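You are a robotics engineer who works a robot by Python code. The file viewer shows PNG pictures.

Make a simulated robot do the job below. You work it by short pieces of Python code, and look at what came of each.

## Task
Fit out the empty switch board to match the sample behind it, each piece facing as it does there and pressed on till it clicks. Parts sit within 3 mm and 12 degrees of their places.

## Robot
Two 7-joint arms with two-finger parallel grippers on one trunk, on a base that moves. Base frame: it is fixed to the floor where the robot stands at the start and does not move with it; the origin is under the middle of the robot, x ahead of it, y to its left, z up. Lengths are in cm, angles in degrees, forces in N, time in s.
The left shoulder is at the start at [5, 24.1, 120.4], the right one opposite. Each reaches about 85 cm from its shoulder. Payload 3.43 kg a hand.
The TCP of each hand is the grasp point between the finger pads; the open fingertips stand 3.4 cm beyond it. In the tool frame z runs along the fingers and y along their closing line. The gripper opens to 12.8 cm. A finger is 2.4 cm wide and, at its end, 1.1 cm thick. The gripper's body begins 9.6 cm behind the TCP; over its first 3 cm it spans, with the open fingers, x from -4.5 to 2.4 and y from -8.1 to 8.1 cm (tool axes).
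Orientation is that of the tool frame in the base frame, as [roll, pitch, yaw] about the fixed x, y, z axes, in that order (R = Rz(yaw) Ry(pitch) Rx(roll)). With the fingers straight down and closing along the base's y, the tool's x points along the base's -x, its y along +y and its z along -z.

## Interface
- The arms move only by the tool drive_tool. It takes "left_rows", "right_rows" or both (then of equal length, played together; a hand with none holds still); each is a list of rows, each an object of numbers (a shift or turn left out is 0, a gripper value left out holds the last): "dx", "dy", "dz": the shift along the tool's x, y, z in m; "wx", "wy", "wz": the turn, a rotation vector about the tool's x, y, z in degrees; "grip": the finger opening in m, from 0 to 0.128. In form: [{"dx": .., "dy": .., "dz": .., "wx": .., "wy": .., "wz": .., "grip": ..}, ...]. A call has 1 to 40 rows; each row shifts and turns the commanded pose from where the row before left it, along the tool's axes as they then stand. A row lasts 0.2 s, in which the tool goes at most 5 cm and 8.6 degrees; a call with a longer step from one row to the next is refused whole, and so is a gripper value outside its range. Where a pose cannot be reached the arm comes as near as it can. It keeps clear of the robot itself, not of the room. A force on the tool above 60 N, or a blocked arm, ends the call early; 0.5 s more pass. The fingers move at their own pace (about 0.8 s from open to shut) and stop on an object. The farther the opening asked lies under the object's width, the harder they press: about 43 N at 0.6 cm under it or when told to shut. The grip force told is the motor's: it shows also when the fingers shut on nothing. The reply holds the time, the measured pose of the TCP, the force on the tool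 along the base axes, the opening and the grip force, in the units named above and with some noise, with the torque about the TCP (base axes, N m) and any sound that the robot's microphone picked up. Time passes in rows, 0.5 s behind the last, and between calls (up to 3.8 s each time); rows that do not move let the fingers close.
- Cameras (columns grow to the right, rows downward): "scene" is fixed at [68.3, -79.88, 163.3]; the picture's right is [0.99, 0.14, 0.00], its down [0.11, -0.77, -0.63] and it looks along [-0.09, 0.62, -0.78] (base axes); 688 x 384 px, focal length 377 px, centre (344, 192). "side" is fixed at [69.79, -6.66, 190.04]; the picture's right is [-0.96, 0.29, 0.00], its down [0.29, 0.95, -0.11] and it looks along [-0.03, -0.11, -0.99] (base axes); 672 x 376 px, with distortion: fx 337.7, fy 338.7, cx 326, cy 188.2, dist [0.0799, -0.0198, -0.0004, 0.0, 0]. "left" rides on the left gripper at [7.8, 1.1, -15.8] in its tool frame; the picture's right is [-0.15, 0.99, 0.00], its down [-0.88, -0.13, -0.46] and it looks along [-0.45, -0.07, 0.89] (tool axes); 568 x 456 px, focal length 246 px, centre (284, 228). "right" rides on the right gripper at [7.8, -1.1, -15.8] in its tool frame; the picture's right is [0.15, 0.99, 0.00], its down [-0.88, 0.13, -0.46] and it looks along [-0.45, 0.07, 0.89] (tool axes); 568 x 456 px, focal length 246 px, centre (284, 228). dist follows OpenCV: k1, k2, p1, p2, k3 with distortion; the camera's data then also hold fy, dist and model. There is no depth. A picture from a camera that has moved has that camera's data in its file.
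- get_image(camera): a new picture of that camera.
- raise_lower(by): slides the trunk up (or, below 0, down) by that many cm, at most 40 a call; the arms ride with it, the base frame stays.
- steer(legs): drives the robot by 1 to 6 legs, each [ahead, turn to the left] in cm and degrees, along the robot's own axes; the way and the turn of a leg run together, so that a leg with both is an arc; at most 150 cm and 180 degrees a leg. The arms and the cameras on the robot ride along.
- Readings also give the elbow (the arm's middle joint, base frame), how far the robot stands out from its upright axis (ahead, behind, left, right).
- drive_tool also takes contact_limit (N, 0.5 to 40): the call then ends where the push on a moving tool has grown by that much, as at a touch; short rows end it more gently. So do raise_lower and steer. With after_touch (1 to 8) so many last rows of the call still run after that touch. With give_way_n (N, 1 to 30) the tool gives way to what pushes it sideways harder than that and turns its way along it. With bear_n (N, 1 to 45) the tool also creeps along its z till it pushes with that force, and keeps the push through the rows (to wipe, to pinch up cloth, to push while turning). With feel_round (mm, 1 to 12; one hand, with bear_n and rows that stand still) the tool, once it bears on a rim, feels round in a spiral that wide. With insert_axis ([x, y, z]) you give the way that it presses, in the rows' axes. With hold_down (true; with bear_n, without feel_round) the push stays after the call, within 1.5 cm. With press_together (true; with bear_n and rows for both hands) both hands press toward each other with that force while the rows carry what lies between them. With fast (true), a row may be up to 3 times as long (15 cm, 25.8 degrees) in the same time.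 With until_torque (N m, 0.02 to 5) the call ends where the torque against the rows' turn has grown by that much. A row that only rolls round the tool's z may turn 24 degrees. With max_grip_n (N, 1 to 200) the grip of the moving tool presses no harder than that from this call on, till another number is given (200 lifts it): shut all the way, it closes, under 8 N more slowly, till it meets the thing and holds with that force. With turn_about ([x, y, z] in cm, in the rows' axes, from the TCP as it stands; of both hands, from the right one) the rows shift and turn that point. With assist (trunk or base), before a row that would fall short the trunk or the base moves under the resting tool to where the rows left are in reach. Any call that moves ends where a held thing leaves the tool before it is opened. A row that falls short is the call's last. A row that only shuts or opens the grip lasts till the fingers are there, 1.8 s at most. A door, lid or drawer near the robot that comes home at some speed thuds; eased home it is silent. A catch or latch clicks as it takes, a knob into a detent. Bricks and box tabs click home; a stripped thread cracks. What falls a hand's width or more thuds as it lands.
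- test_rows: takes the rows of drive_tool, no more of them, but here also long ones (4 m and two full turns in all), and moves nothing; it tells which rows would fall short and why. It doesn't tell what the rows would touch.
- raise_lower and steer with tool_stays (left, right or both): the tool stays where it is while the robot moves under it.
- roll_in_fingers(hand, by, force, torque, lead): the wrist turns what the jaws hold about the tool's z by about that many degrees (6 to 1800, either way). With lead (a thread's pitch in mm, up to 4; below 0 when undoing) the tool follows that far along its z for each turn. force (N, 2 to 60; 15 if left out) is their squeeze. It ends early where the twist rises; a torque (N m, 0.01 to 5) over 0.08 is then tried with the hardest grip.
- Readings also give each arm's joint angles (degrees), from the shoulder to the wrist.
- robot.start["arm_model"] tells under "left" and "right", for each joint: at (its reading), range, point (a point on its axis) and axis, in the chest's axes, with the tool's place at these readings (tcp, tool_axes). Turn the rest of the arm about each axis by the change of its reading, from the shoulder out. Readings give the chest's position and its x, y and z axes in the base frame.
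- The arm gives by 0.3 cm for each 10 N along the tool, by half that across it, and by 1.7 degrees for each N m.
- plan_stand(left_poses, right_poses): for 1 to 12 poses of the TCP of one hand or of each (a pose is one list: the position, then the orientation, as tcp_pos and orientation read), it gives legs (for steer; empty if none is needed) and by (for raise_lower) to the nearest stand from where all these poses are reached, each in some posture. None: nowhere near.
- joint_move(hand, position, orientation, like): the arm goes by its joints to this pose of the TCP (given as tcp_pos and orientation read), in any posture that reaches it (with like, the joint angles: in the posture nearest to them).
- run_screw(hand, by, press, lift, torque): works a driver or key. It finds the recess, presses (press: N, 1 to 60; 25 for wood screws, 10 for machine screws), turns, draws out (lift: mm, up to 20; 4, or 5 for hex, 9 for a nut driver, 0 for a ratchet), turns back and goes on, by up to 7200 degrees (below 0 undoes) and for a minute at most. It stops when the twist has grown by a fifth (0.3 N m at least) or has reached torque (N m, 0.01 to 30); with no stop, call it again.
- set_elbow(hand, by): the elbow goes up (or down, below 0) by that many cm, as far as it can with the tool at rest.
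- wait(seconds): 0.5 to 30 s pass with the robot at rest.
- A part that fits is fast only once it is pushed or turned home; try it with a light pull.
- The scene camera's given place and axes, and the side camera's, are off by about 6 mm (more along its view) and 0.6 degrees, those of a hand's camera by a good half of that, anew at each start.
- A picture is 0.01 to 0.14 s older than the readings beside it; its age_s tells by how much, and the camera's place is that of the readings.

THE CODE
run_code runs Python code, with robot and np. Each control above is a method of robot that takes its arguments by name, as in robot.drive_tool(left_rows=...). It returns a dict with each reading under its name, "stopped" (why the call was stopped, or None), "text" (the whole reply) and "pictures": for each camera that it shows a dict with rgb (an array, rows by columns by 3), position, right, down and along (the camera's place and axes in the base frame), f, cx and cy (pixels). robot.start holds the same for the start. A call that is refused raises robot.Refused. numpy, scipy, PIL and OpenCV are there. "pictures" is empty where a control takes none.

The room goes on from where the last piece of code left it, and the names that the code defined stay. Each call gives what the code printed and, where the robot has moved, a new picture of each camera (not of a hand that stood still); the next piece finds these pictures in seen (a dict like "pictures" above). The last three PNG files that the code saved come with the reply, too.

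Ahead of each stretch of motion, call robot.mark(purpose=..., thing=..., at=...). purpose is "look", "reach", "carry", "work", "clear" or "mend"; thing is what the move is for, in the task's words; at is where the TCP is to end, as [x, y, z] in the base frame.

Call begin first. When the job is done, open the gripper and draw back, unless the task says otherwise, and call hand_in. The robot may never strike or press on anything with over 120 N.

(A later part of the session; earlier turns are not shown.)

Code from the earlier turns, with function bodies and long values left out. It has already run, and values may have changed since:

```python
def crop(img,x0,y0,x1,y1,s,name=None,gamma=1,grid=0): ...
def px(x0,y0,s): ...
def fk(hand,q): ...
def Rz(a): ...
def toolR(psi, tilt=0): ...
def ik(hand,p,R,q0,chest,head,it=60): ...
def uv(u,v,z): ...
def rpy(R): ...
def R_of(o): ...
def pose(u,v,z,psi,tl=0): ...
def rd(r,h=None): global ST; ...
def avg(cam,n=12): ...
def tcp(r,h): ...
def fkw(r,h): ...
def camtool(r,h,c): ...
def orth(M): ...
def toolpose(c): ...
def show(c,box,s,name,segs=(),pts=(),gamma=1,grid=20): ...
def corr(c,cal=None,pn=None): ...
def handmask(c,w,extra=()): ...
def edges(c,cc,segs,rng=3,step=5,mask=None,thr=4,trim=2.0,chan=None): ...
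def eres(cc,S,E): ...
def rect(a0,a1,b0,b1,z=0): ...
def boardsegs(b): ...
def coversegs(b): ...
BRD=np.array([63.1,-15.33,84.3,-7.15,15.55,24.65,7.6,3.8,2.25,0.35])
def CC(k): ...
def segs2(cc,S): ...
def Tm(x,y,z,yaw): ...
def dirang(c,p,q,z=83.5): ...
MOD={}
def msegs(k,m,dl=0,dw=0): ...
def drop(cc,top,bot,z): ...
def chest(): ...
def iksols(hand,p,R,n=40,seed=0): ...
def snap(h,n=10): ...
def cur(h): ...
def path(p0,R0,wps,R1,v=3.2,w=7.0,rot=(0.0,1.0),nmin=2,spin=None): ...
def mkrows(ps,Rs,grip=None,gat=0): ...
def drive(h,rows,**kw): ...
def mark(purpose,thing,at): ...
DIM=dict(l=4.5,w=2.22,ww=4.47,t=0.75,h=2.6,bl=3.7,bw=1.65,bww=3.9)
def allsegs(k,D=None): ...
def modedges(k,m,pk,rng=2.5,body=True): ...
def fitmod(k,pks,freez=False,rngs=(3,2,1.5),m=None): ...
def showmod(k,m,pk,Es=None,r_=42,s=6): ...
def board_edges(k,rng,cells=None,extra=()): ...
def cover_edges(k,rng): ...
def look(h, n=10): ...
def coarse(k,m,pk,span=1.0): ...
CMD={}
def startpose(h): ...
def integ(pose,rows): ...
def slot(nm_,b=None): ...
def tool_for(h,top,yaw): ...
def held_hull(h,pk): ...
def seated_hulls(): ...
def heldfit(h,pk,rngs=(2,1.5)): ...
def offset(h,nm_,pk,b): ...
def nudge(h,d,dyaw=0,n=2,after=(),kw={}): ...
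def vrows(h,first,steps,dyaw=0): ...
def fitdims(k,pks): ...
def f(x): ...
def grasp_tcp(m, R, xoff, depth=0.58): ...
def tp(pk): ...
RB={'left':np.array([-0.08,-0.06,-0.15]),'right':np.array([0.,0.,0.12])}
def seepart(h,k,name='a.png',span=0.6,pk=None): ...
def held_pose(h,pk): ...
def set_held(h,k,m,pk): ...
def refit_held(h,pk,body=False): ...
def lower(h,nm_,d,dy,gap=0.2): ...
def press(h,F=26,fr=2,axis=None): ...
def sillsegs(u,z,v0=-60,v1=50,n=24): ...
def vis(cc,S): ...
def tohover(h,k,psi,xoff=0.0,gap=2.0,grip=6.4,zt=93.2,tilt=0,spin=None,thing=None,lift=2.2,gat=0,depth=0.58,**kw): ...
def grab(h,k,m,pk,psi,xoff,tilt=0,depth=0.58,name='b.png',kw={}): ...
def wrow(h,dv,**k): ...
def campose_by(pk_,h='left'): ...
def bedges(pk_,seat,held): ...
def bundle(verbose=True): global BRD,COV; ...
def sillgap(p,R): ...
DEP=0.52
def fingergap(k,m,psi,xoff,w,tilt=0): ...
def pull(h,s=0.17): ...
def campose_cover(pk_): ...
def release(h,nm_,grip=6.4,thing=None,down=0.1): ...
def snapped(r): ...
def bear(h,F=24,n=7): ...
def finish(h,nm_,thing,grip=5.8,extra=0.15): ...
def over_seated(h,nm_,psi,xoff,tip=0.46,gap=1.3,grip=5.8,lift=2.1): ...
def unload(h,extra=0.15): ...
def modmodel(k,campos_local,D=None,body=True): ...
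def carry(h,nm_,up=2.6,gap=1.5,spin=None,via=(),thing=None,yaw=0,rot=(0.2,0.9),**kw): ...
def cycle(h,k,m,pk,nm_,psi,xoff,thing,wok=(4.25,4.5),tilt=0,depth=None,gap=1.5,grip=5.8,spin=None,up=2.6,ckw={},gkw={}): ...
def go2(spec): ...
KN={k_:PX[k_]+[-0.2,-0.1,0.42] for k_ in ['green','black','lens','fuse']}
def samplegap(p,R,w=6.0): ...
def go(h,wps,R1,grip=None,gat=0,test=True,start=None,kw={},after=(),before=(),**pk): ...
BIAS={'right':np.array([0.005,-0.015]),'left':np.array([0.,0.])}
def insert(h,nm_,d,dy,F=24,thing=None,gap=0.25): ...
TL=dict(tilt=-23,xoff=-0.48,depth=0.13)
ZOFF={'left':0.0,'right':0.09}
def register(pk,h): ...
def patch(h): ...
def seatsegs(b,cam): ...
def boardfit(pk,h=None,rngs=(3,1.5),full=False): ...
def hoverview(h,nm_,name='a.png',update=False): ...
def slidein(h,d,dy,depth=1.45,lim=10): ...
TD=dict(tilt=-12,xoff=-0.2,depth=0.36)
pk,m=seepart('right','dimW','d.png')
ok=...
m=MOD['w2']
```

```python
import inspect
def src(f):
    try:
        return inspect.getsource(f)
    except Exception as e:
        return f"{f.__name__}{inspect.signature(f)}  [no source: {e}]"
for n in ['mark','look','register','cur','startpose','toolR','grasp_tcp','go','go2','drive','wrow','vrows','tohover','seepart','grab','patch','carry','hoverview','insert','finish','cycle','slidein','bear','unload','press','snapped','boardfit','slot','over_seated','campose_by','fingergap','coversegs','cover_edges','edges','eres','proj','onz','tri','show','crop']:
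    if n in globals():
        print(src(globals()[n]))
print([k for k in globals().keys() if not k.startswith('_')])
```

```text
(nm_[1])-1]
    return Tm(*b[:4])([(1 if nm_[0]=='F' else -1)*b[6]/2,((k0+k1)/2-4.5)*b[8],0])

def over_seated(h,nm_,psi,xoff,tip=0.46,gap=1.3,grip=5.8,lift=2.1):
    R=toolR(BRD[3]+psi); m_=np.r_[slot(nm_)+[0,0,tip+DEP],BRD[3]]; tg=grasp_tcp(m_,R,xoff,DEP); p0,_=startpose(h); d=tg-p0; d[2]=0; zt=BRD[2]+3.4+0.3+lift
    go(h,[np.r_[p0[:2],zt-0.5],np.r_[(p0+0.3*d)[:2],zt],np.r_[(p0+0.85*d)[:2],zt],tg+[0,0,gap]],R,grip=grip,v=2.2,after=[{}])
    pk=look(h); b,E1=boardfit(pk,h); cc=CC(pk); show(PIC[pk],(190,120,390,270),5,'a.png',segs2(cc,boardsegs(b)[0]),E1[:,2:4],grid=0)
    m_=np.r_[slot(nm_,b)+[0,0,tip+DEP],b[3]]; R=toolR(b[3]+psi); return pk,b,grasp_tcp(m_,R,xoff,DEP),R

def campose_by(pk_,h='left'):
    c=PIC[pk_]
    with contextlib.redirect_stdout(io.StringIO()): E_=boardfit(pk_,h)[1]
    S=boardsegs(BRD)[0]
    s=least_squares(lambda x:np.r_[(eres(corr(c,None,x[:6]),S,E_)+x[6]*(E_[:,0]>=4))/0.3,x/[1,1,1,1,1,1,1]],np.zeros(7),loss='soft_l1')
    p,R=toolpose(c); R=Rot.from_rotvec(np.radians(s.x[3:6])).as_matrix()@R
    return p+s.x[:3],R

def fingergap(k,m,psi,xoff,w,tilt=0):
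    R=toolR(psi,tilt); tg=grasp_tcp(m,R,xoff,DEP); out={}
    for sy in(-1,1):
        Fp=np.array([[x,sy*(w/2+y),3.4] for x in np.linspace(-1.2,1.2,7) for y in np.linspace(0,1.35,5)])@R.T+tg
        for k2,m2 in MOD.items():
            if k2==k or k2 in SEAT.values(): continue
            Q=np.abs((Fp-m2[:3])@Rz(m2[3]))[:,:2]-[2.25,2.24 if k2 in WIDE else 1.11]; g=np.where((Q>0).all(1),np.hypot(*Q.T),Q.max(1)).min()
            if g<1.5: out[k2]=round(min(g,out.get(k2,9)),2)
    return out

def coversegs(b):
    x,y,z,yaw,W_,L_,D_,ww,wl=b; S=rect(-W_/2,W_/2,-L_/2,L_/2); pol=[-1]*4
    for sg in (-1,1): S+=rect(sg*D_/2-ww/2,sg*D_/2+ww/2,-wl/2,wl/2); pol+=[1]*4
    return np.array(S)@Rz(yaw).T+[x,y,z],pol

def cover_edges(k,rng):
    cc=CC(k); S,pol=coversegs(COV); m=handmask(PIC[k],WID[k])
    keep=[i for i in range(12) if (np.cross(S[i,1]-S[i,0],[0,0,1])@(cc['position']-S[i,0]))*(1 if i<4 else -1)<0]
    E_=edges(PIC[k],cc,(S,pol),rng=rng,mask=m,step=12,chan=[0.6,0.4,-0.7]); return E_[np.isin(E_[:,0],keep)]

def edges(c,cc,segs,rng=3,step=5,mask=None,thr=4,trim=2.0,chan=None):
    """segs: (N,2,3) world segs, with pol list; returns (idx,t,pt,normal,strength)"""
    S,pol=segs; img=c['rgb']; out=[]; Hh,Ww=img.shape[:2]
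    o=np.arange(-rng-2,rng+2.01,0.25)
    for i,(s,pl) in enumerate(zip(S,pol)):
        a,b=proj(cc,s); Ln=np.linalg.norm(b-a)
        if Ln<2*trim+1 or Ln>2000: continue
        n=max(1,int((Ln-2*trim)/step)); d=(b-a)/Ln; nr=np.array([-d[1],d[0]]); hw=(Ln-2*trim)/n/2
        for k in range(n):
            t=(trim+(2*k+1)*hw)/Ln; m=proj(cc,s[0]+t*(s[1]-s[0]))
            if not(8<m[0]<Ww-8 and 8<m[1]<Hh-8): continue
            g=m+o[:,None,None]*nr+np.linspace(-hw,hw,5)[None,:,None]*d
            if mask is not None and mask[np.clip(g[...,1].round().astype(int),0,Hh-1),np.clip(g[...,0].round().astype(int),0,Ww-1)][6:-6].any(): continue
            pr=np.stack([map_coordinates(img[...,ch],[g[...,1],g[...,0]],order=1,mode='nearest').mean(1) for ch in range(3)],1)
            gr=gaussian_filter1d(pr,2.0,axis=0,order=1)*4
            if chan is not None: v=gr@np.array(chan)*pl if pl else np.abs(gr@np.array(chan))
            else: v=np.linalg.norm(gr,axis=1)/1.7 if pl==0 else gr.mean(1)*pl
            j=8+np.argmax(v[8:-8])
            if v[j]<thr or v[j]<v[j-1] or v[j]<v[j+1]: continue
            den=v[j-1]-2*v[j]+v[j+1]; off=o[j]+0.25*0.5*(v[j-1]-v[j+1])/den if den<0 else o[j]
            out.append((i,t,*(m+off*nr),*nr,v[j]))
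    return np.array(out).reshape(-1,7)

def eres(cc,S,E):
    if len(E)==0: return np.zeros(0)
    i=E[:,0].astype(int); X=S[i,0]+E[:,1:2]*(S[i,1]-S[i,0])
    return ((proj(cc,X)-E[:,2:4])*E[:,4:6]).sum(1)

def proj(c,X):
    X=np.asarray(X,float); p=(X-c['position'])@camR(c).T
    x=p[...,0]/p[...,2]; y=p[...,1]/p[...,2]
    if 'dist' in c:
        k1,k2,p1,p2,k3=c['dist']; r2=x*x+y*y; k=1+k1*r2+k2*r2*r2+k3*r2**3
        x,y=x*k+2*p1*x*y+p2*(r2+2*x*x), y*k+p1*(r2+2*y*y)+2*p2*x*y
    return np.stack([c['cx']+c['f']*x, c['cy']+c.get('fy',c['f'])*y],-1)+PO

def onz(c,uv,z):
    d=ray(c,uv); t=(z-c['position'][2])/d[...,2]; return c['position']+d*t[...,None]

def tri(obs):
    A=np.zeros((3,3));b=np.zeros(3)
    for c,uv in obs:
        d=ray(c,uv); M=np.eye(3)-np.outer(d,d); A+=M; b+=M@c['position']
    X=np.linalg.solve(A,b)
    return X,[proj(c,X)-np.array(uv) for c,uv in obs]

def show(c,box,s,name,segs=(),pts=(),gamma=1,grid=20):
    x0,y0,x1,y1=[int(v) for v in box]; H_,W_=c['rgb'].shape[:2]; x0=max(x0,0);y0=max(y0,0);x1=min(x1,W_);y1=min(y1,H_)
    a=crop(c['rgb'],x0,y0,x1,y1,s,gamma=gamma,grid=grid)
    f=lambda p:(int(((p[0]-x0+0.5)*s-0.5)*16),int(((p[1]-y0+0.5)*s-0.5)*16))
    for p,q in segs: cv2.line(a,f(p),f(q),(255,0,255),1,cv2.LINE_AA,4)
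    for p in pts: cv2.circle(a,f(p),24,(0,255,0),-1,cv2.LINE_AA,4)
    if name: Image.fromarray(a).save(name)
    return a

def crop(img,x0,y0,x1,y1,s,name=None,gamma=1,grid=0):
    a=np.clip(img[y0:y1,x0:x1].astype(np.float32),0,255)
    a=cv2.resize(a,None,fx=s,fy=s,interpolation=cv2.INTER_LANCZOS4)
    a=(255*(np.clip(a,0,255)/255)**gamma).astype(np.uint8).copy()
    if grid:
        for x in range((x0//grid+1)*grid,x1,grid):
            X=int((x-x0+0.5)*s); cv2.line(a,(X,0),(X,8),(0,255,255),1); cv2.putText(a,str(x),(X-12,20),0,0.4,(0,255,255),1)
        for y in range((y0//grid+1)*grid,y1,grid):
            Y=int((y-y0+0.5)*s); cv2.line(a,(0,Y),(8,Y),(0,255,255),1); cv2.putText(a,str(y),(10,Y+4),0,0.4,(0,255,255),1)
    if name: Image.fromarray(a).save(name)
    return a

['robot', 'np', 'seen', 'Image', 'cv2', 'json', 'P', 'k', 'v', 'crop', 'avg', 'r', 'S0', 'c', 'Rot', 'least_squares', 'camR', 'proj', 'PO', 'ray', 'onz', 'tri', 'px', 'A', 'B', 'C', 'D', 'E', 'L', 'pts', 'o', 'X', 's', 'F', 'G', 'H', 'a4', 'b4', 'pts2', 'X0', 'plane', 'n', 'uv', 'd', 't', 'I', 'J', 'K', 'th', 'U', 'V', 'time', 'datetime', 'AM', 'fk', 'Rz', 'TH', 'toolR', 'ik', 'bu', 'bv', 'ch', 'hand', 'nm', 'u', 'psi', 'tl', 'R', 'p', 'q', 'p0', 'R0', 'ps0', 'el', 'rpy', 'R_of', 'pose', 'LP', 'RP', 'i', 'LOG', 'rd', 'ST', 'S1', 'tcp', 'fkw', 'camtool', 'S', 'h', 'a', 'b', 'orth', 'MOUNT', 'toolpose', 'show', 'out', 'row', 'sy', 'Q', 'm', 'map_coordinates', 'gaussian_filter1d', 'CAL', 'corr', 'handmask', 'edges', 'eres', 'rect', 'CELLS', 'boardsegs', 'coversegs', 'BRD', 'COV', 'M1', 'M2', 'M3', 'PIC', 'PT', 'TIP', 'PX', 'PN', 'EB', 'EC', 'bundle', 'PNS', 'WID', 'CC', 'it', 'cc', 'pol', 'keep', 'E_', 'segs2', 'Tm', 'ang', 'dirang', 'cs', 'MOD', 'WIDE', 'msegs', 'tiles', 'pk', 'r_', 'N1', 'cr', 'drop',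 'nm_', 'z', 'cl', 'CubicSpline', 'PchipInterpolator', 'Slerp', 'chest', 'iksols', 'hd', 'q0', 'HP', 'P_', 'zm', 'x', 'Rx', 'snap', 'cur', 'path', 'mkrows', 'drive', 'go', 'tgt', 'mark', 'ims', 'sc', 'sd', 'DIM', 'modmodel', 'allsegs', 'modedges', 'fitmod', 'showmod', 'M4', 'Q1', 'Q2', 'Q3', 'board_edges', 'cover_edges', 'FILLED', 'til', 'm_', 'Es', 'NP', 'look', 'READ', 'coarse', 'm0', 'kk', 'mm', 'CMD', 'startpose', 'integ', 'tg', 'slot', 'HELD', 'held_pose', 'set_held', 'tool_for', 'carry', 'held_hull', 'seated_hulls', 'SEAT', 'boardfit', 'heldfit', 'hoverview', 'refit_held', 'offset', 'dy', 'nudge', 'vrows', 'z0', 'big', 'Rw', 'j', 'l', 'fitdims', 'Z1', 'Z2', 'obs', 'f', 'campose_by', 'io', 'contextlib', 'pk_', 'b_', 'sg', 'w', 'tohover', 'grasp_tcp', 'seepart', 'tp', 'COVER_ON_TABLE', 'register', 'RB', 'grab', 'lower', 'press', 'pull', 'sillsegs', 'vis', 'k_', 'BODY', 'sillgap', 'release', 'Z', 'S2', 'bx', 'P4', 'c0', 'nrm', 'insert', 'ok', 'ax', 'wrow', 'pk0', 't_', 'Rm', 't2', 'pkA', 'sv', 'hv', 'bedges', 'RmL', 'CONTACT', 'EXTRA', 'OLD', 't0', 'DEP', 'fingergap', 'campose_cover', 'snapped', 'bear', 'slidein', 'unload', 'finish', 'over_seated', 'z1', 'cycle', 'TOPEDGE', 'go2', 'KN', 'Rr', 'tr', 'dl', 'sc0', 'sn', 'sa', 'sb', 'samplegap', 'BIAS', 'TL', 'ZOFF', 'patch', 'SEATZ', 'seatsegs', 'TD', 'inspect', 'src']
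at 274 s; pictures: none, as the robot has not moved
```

```python
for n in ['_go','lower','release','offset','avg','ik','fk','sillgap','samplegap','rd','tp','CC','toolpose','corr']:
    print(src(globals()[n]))
print(ST['text'])
sc_=avg('scene',8); sd_=avg('side',8)
crop(sc_['rgb'],180,40,520,330,3.5,'a.png',grid=20)
crop(sd_['rgb'],200,30,480,376,3.2,'b.png',grid=20)
```

```text
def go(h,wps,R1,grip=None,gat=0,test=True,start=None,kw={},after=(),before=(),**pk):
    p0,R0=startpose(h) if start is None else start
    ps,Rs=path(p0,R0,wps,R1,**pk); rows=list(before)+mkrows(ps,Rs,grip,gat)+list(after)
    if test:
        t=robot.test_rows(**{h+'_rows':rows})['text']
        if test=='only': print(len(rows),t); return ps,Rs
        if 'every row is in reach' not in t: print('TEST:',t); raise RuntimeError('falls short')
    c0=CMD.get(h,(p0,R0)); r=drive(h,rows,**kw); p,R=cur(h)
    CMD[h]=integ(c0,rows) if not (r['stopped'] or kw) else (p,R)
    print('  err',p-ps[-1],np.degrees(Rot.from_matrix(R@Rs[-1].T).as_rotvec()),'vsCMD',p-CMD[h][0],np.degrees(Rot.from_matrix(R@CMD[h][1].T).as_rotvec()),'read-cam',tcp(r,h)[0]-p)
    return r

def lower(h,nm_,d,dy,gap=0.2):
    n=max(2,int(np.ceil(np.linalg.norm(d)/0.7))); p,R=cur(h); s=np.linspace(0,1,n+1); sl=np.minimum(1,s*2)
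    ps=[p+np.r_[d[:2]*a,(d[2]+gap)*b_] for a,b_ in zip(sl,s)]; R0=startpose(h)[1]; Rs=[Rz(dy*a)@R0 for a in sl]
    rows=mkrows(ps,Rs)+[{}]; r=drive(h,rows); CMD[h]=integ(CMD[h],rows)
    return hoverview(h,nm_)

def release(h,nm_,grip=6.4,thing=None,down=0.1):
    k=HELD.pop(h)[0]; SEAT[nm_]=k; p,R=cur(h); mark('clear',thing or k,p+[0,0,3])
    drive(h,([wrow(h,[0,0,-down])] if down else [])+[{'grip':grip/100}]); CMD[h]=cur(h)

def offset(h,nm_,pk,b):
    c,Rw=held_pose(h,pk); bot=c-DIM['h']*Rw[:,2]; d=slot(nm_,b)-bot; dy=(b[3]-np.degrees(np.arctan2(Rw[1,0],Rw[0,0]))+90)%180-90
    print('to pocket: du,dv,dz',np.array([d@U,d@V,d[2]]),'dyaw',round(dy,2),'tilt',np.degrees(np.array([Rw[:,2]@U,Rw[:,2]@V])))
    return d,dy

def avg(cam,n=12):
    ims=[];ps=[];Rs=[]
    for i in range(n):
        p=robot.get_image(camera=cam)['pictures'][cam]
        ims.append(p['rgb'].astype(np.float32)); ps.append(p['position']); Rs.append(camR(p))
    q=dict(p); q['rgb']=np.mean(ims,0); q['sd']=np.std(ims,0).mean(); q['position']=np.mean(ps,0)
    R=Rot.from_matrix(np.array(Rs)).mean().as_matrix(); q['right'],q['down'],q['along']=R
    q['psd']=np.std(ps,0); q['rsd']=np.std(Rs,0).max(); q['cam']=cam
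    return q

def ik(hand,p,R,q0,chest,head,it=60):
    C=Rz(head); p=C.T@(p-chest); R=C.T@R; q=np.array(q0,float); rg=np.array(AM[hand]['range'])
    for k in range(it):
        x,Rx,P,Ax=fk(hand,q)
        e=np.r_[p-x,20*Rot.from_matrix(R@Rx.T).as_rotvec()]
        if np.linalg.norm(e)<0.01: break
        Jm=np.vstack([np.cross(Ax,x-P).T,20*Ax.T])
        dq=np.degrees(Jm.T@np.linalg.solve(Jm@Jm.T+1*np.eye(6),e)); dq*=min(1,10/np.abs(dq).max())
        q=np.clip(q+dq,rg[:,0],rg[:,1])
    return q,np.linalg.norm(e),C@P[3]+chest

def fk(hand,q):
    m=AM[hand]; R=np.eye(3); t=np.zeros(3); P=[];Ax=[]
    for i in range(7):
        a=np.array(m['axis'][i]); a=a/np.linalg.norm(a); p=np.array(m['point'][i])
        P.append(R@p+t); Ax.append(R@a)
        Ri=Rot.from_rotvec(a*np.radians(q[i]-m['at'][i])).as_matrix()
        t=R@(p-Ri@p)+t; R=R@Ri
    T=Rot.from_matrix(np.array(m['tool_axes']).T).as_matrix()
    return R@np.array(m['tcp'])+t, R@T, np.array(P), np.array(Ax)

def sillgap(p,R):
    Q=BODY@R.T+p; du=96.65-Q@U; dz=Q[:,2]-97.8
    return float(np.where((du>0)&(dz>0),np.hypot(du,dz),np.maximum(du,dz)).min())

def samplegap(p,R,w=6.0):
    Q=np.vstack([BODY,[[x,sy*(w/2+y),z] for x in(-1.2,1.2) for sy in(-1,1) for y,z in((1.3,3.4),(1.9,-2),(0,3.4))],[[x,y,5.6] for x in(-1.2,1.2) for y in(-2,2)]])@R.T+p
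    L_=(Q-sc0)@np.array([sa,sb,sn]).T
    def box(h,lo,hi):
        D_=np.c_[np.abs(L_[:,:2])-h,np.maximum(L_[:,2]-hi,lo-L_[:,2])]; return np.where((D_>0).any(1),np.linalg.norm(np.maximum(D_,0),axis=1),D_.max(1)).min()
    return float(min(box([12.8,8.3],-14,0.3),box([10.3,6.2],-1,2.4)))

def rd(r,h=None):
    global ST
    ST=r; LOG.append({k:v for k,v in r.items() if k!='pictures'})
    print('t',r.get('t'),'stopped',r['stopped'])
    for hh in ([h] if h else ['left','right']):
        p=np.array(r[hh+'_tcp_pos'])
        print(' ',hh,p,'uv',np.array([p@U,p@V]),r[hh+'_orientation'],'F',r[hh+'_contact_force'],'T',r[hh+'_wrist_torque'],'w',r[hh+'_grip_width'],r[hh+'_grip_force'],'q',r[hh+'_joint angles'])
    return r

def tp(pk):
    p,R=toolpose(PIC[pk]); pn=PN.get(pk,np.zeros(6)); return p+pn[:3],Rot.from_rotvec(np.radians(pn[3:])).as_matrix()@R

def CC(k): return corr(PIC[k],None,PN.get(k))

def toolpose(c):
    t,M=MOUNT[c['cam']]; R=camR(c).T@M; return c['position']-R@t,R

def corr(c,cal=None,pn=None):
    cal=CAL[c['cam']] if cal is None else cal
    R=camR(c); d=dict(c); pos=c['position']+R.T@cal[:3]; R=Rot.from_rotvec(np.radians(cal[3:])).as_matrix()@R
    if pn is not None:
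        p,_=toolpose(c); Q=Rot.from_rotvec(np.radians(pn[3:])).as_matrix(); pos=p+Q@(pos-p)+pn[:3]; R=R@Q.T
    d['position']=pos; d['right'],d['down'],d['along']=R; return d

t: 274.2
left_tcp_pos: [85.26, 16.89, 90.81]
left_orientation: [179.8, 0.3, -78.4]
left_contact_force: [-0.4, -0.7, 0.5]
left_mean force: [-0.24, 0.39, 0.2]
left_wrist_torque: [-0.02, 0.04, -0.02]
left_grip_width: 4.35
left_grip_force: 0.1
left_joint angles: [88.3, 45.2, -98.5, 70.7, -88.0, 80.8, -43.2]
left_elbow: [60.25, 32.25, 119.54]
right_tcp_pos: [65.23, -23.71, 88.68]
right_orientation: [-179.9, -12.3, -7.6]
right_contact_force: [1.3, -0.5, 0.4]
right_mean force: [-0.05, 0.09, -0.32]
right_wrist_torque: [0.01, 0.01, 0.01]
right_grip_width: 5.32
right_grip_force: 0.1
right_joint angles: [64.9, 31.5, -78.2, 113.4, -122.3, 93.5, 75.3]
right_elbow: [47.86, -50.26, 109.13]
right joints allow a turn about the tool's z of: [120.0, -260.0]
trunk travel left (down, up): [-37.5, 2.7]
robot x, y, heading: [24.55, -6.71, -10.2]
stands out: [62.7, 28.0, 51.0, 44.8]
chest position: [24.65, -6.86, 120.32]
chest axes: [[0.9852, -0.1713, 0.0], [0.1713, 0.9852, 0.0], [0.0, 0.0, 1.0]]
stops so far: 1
at 274 s; pictures: a.png, b.png
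```

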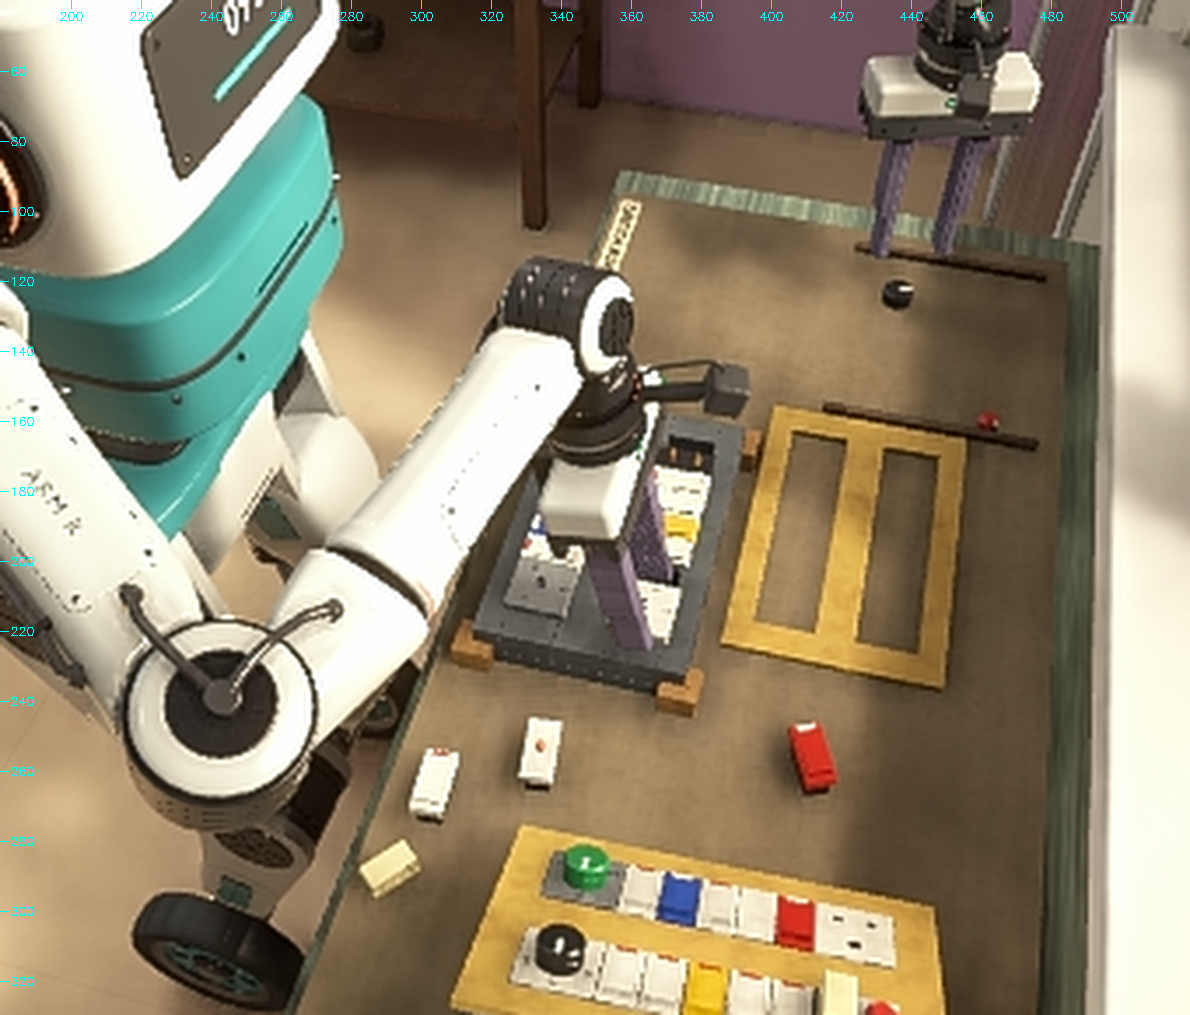

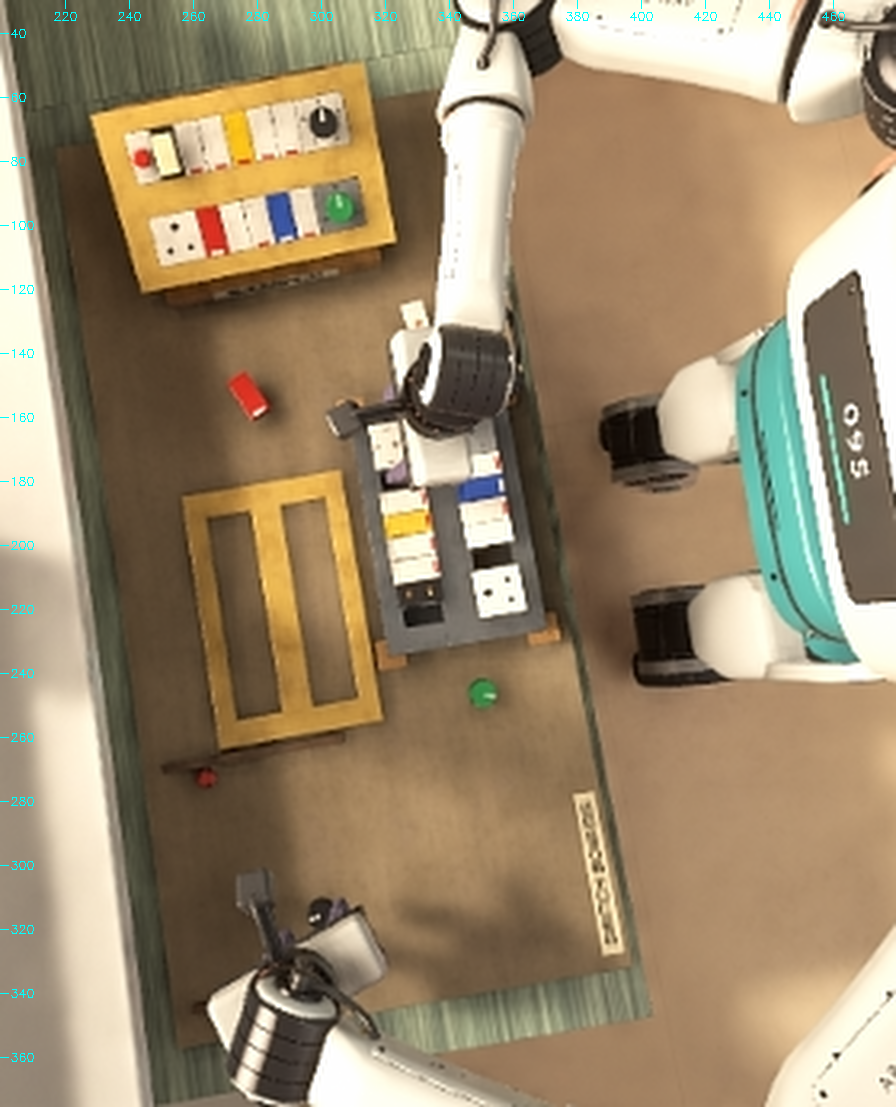

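```python
TP_=dict(tilt=23,xoff=0.48,depth=0.13)
m=MOD['w2']; print(m, MOD['red'], MOD['ind'], DEP, ZOFF, RB, BIAS, DIM)
ps,Rs=tohover('right','w2',m[3]+90,grip=5.8,lift=2.9,zt=93.0,test='only',**TP_)
print(np.round(ps,1))
for p_,R_ in zip(ps,Rs): print(round(samplegap(p_,R_),1),end=' ')
# board pose with this lean
R=toolR(BRD[3]+90,23); m_=np.r_[slot('F2')+[0,0,0.83],BRD[3]]; tg=grasp_tcp(m_,R,0.48,0.13)
so=iksols('right',tg,R,12)
for q,el in so[:5]: print(q.round(0),el.round(0))
```

```text
[ 53.243 -38.424  83.92  -94.607] [ 78.337 -33.066  83.92  -72.477] [ 60.079 -35.097  83.92  -90.328] 0.52 {'left': 0.0, 'right': 0.09} {'left': array([-0.08, -0.06, -0.15]), 'right': array([0.05, 0.03, 0.1 ])} {'right': array([ 0.005, -0.015]), 'left': array([0., 0.])} {'l': 4.5, 'w': 2.22, 'ww': 4.47, 't': 0.76, 'h': 2.55, 'bl': 3.79, 'bw': 1.68, 'bww': 3.93, 'seat': 0.85}
path sill gap 21.7
11 every row is in reach
[[ 65.1 -23.7  88.7]
 [ 65.1 -23.7  90.3]
 [ 65.1 -23.8  91.8]
 [ 63.8 -25.5  92.7]
 [ 61.9 -28.   93. ]
 [ 60.2 -30.4  92.9]
 [ 58.3 -32.8  92.7]
 [ 56.7 -35.   92.4]
 [ 55.5 -36.6  92. ]
 [ 54.6 -37.8  90.7]
 [ 54.1 -38.5  89.5]]
14.2 14.6 14.6 12.8 10.3 7.8 5.6 4.6 5.1 5.1 4.6 [ 100.   -1. -121.   84.  -80.   83.  -12.] [ 56. -34. 125.]
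[  99.   -1. -119.   84.  -82.   85.  -12.] [ 56. -35. 124.]
[  86.    4. -103.   84.  -97.   99.  -12.] [ 56. -37. 118.]
[  99.   -1. -119.   84.  -82.   85.  -12.] [ 56. -35. 124.]
[ 102.   -2. -123.   84.  -78.   81.  -13.] [ 56. -34. 126.]
at 274 s; pictures: scene, side
```

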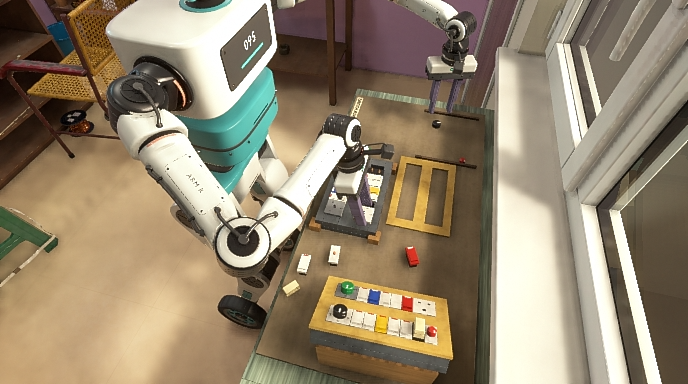

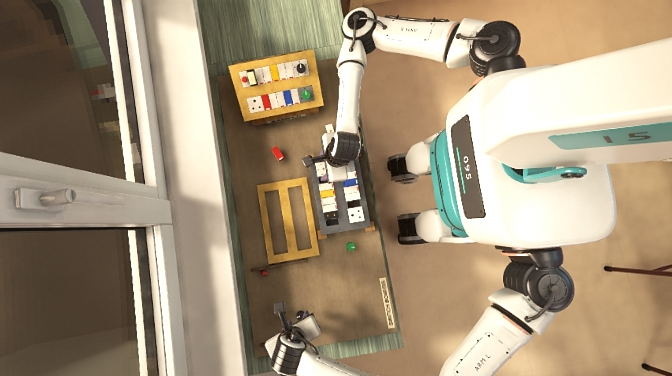

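```python
m=MOD['w2']
r=tohover('right','w2',m[3]+90,grip=5.8,lift=2.9,zt=93.0,thing='white rocker switch',**TP_)
pk,m=seepart('right','w2','d.png')
print(m, fingergap('w2',m,m[3]+90,0.48,5.8,23))
```

```text
path sill gap 21.7
t 276.7 stopped None
  right [ 54.27 -38.48  89.51] uv [ 58.72  -31.272] [179.9, 23.1, -4.3] F [0.4, 0.2, -0.3] T [-0.06, -0.02, -0.02] w 5.82 0.0 q [68.8, 52.8, -79.7, 106.3, -87.0, 102.8, 48.6]
  >> ["right joints allow a turn about the tool's z of: [120.0, -220.0]", 'stops so far: 1']
  err [0.103 0.064 0.126] [-0.168  0.095  0.219] vsCMD [0.102 0.065 0.126] [-0.168  0.095  0.219] read-cam [ 0.078 -0.051 -0.116]
register [ 0.011 -0.032  0.004  0.034  0.005  0.051] n 0
w2 [ 53.182 -38.423  83.92  -94.65 ] d [-0.025 -0.041  0.     5.956] bias 0.0 n [28] rms 0.27
shift [-0.061  0.002  0.    -0.044]
[ 53.182 -38.423  83.92  -94.65 ] {}
at 277 s; pictures: scene, right, side, d.png
```

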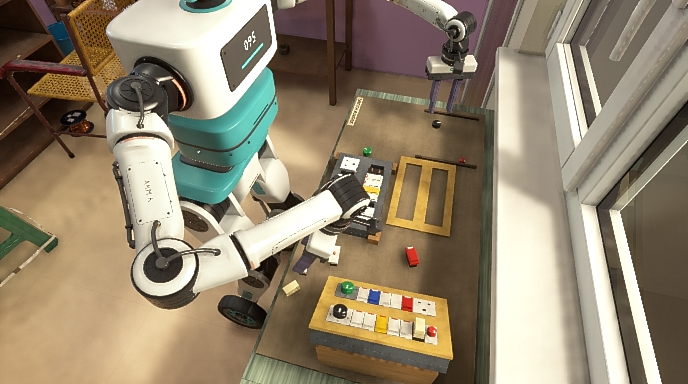

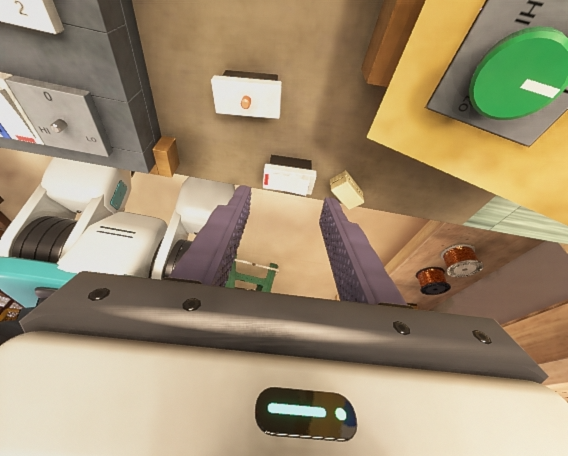

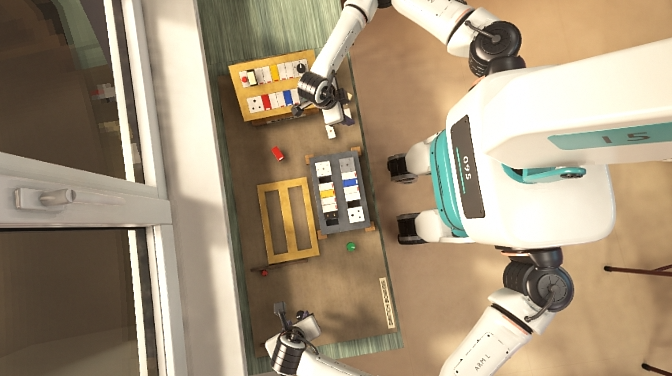

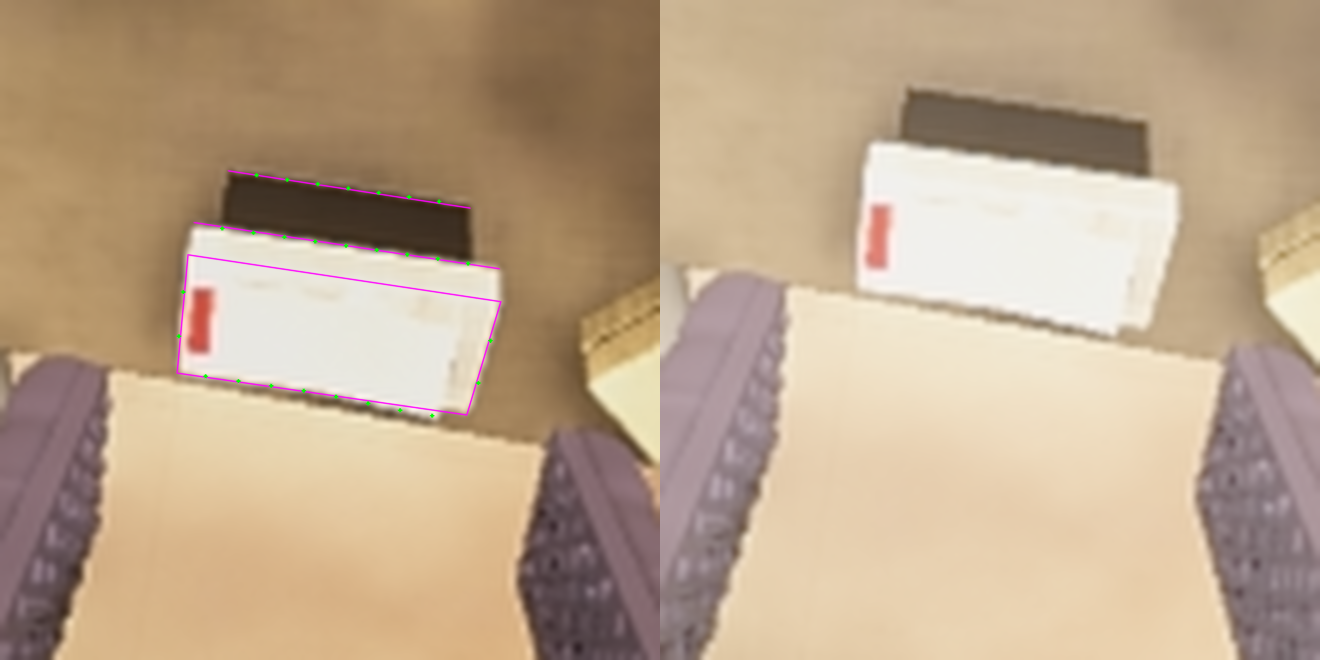

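```python
PK_W2=pk; print(pk)
m[0]+=0.02
pk2=grab('right','w2',m,pk,m[3]+90,0.48,tilt=23,depth=0.13)
patch('right')
if pk2 and 4.1<ST['right_grip_width']<4.5:
    carry('right','F2',thing='white rocker switch',gap=1.9,up=2.6)
    pk,b,d,dy=hoverview('right','F2','c.png')
```

```text
r106
t 279.1 stopped None
  right [ 53.97 -38.47  86.79] uv [ 58.421 -31.301] [179.8, 23.1, -4.4] F [0.4, -0.1, -0.5] T [-0.01, -0.01, -0.01] w 4.36 42.9 q [66.1, 52.3, -81.0, 104.8, -89.8, 100.0, 47.4]
  >> ["right joints allow a turn about the tool's z of: [120.0, -220.0]", 'stops so far: 1']
  err [ 0.098  0.099 -0.155] [-0.295  0.131  0.294] vsCMD [ 0.209  0.128 -0.025] [-0.362  0.169  0.382] read-cam [-0.175 -0.078  0.025]
register [-0.09  -0.043  0.06   0.048 -0.007  0.014] n 0
held w2 [0.356 0.    3.006] [-156.896   -0.      90.   ]
held d(x,z,bias) [ 0.021  0.002 -0.103] n 20 rms 0.16
held d(x,z,bias) [-0.001  0.001 -0.102] n 20 rms 0.16
[0.375 0.    3.001] tip depth 0.22240798397182004
finger corner y,z [-1.605  0.251] leaves the top at y -1.02 -1.71
t 283.8 stopped None
  right [ 66.18 -19.61  92.42] uv [ 68.135 -11.042] [-179.8, 22.9, 83.1] F [-0.5, 0.5, -0.5] T [-0.02, 0.03, 0.02] w 4.36 42.7 q [94.2, 4.1, -106.5, 86.1, -89.0, 96.7, -11.8]
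  >> ["right joints allow a turn about the tool's z of: [180.0, -160.0]", 'stops so far: 1']
  err [-0.187 -0.076  0.128] [0.25  0.018 0.096] vsCMD [-0.021  0.096  0.041] [0.106 0.085 0.249] read-cam [0.103 0.037 0.03 ]
board d [-0.008  0.096 -0.107 -0.007] bias [0.47 0.05] n 87 42 rms 0.4
held d(x,z,bias) [-0.013 -0.    -0.021] n 8 rms 0.08
to pocket: du,dv,dz [ 0.159  0.169 -2.131] dyaw -0.1 tilt [ 0.05  -0.246]
at 284 s; pictures: scene, right, side, b.png, c.png
```

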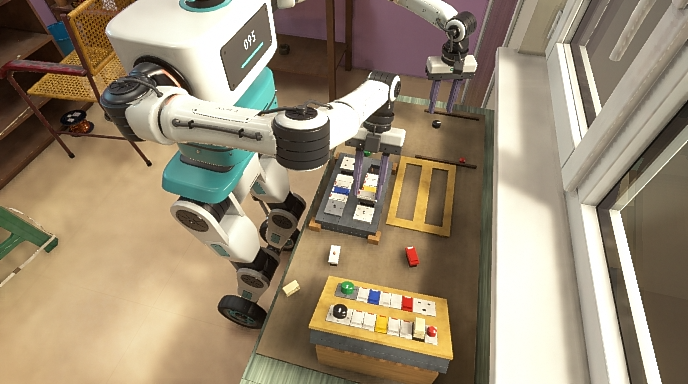

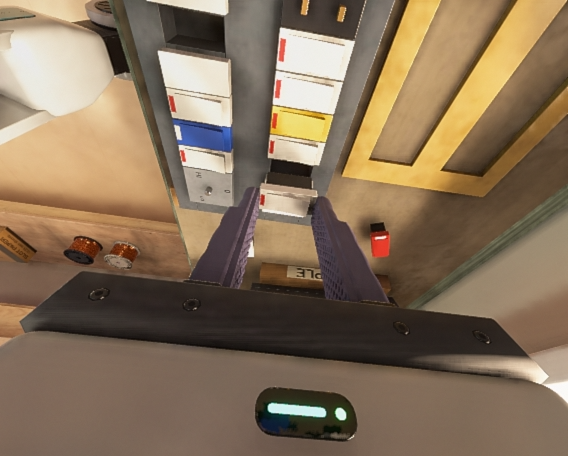

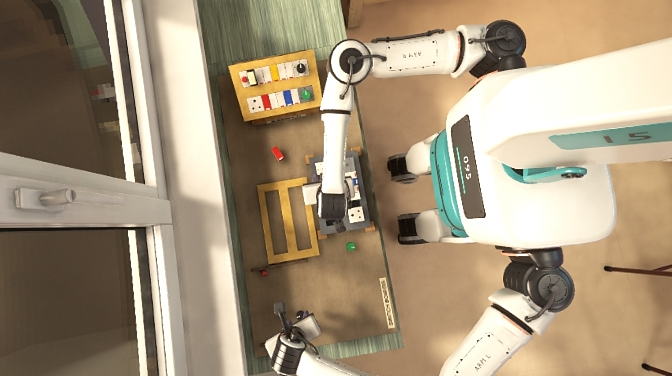

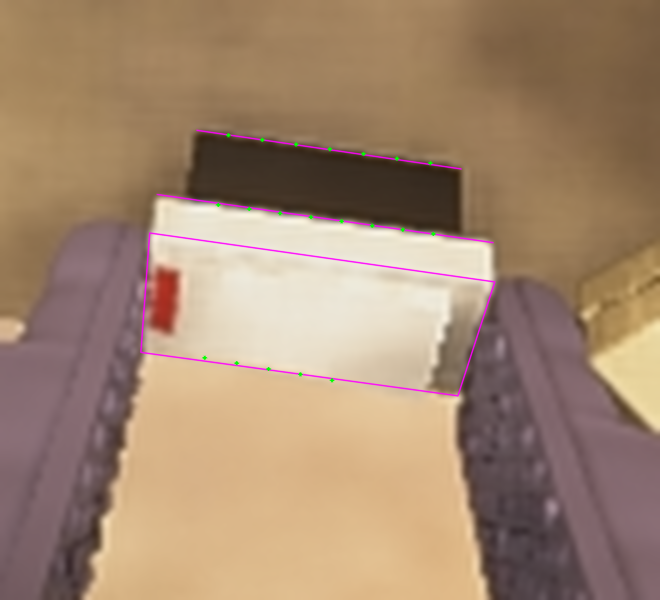

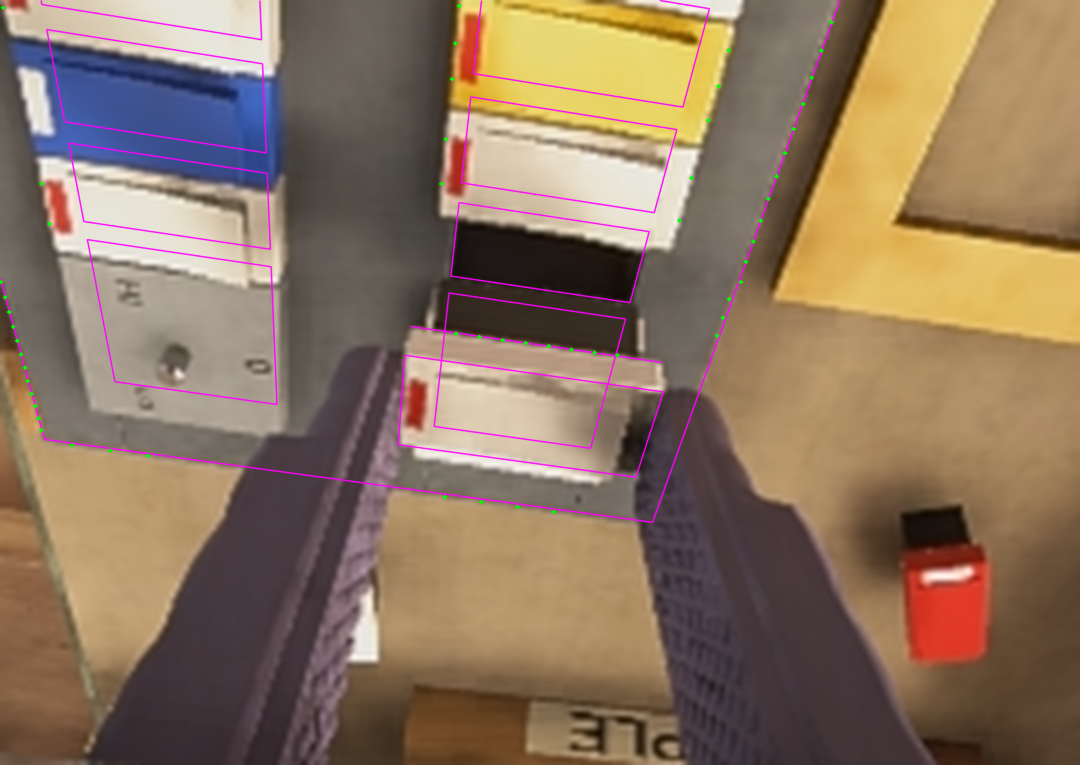

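```python
s=insert('right','F2',d,dy,thing='white rocker switch')
if s: finish('right','F2','white rocker switch',grip=5.8)
```

```text
t 285.0 stopped None
  right [ 66.36 -19.53  90.47] uv [ 68.304 -10.94 ] [-179.9, 22.8, 83.0] F [0.0, -0.4, -0.4] T [0.0, 0.0, 0.0] w 4.36 42.9 q [92.3, 3.3, -107.8, 84.6, -90.6, 95.1, -11.9]
  >> ["right joints allow a turn about the tool's z of: [180.0, -160.0]", 'stops so far: 1']
board d [-0.003 -0.054 -0.184 -0.133] bias [0.41 0.05] n 87 38 rms 0.38
held d(x,z,bias) [-0.013 -0.    -0.026] n 10 rms 0.09
to pocket: du,dv,dz [-0.029 -0.117 -0.259] dyaw -0.07 tilt [ 0.067 -0.283]
t 286.9 stopped stopped in row 7 (right hand): the force on the tool changed by as much as was asked; the commanded pose now lies on the row's line, as far along as the tool got
  right [ 66.17 -19.61  90.17] uv [ 68.125 -11.043] [-179.8, 22.8, 82.9] F [0.1, 1.6, -0.2] T [0.1, 0.05, -0.06] w 4.36 42.8 q [91.9, 3.5, -108.0, 84.7, -90.8, 94.7, -11.9]
  >> ["right joints allow a turn about the tool's z of: [180.0, -160.0]", 'stops so far: 1', "stopped in row 7 (right hand): the force on the tool changed by as much as was asked; the commanded pose now lies on the row's line, as far along as the tool got"]
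board d [-0.153  0.059 -0.144 -0.142] bias [ 0.6  -0.06] n 94 50 rms 0.49
held d(x,z,bias) [-0.012 -0.    -0.019] n 8 rms 0.1
to pocket: du,dv,dz [-0.01   0.038  0.165] dyaw -0.12 tilt [ 0.176 -0.411]
t 288.5 stopped None
  right [ 66.28 -19.65  89.14] uv [ 68.24  -11.069] [-179.9, 22.8, 82.9] F [-0.6, 2.8, 7.8] T [0.04, 0.03, 0.01] w 4.36 42.6 q [90.9, 3.0, -108.7, 84.0, -91.7, 94.0, -11.9]
  >> ["right joints allow a turn about the tool's z of: [180.0, -160.0]", 'stops so far: 1']
board d [-0.007  0.008 -0.056 -0.153] bias [0.38 0.09] n 86 40 rms 0.76
held d(x,z,bias) [-0.026 -0.001  0.055] n 1 rms 0.07
to pocket: du,dv,dz [-0.017  0.023  1.128] dyaw -0.26 tilt [ 0.022 -0.24 ]
t 290.2 stopped None
  right [ 66.15 -19.43  88.56] uv [ 68.083 -10.867] [179.9, 23.3, 82.8] F [-4.0, 0.2, 22.9] T [-0.14, 0.08, -0.04] w 4.36 42.9 q [90.2, 2.5, -109.2, 83.2, -92.3, 93.8, -11.8]
  >> ["right joints allow a turn about the tool's z of: [180.0, -160.0]", 'heard: snap', 'stops so far: 1']
board d [-0.039 -0.061  0.073 -0.74 ] bias [-0.37 -0.31] n 80 40 rms 1.27
held d(x,z,bias) [ 0.055  0.002 -0.106] n 4 rms 0.11
to pocket: du,dv,dz [-0.12  -0.013  1.85 ] dyaw -0.74 tilt [-0.202  0.174]
SNAP tip corner above board 0.007649290030840916
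t 291.1 stopped None
  right [ 66.15 -19.45  88.57] uv [ 68.085 -10.887] [179.7, 23.2, 82.8] F [-0.8, 2.1, -0.8] T [0.07, -0.04, 0.0] w 4.36 43.1 q [90.4, 2.7, -109.1, 83.8, -92.3, 93.6, -11.4]
  >> ["right joints allow a turn about the tool's z of: [180.0, -160.0]", 'stops so far: 1']
  pull force [-0.8, 2.1, -0.8]
  rose against the board by 0.02
t 291.9 stopped None
  right [ 66.15 -19.53  88.62] uv [ 68.095 -10.966] [179.7, 23.2, 82.8] F [-0.1, 0.4, -0.1] T [0.01, 0.02, 0.03] w 5.86 0.0 q [90.5, 2.9, -109.2, 83.9, -92.3, 93.6, -11.5]
  >> ["right joints allow a turn about the tool's z of: [180.0, -160.0]", 'stops so far: 1']
at 292 s; pictures: scene, right, side, a.png
```

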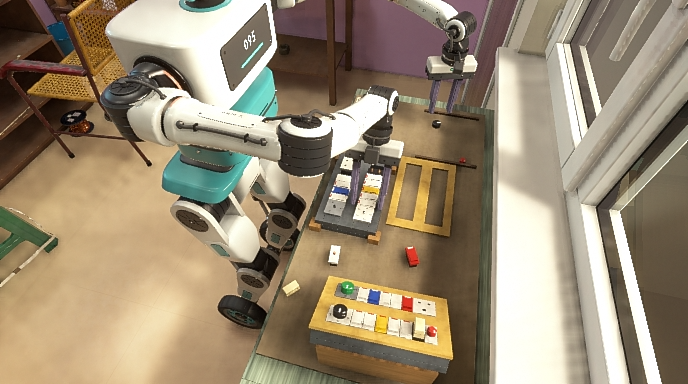

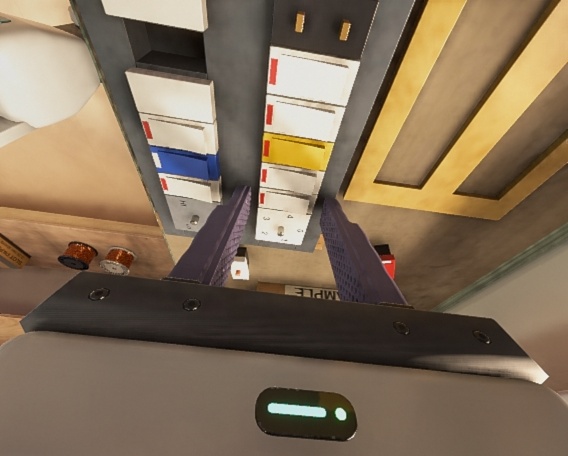

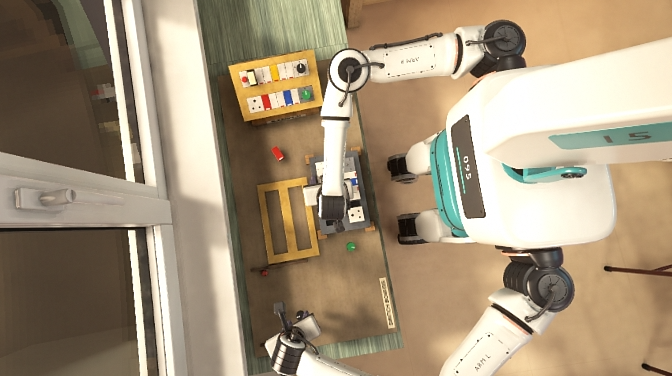

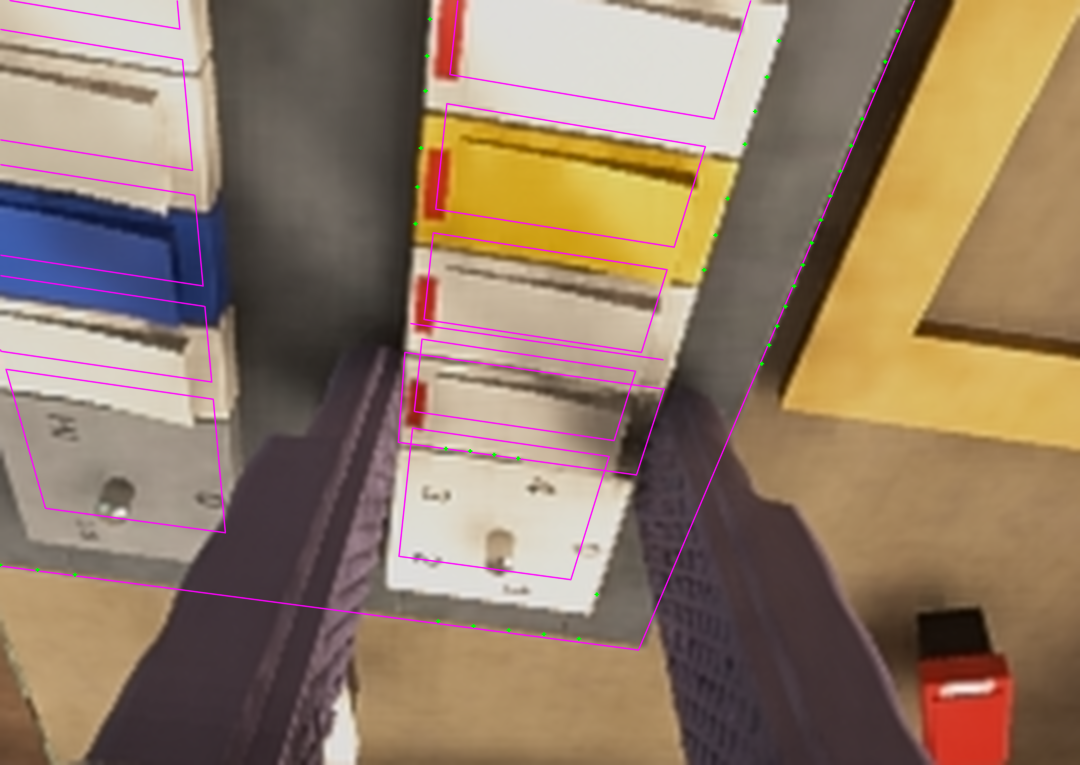

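```python
m=MOD['red']
r=tohover('right','red',m[3]+90,grip=5.8,lift=2.6,zt=93.0,thing='red rocker switch',**TL)
pk,m=seepart('right','red','d.png')
print(m, fingergap('red',m,m[3]+90,-0.48,5.8,-23))
```

```text
path sill gap 12.7
t 296.2 stopped None
  right [ 77.43 -33.33  89.37] uv [ 81.037 -23.221] [-179.8, -22.8, 17.4] F [0.5, -1.0, 0.0] T [0.01, -0.02, 0.02] w 5.86 0.1 q [83.8, 41.8, -97.9, 93.9, -106.7, 58.1, 29.9]
  >> ["right joints allow a turn about the tool's z of: [150.0, -200.0]", 'stops so far: 1']
  err [-0.065  0.052 -0.101] [ 0.197  0.315 -0.115] vsCMD [-0.067  0.051 -0.101] [ 0.197  0.315 -0.115] read-cam [-0.032 -0.061 -0.029]
register [ 0.122  0.016  0.114  0.013 -0.071  0.048] n 68
red [ 78.328 -33.058  83.92  -72.399] d [-0.035 -0.042 -0.     0.078] bias -0.53 n [22] rms 0.27
shift [-0.008  0.008 -0.     0.078]
[ 78.328 -33.058  83.92  -72.399] {}
at 296 s; pictures: scene, right, side, d.png
```

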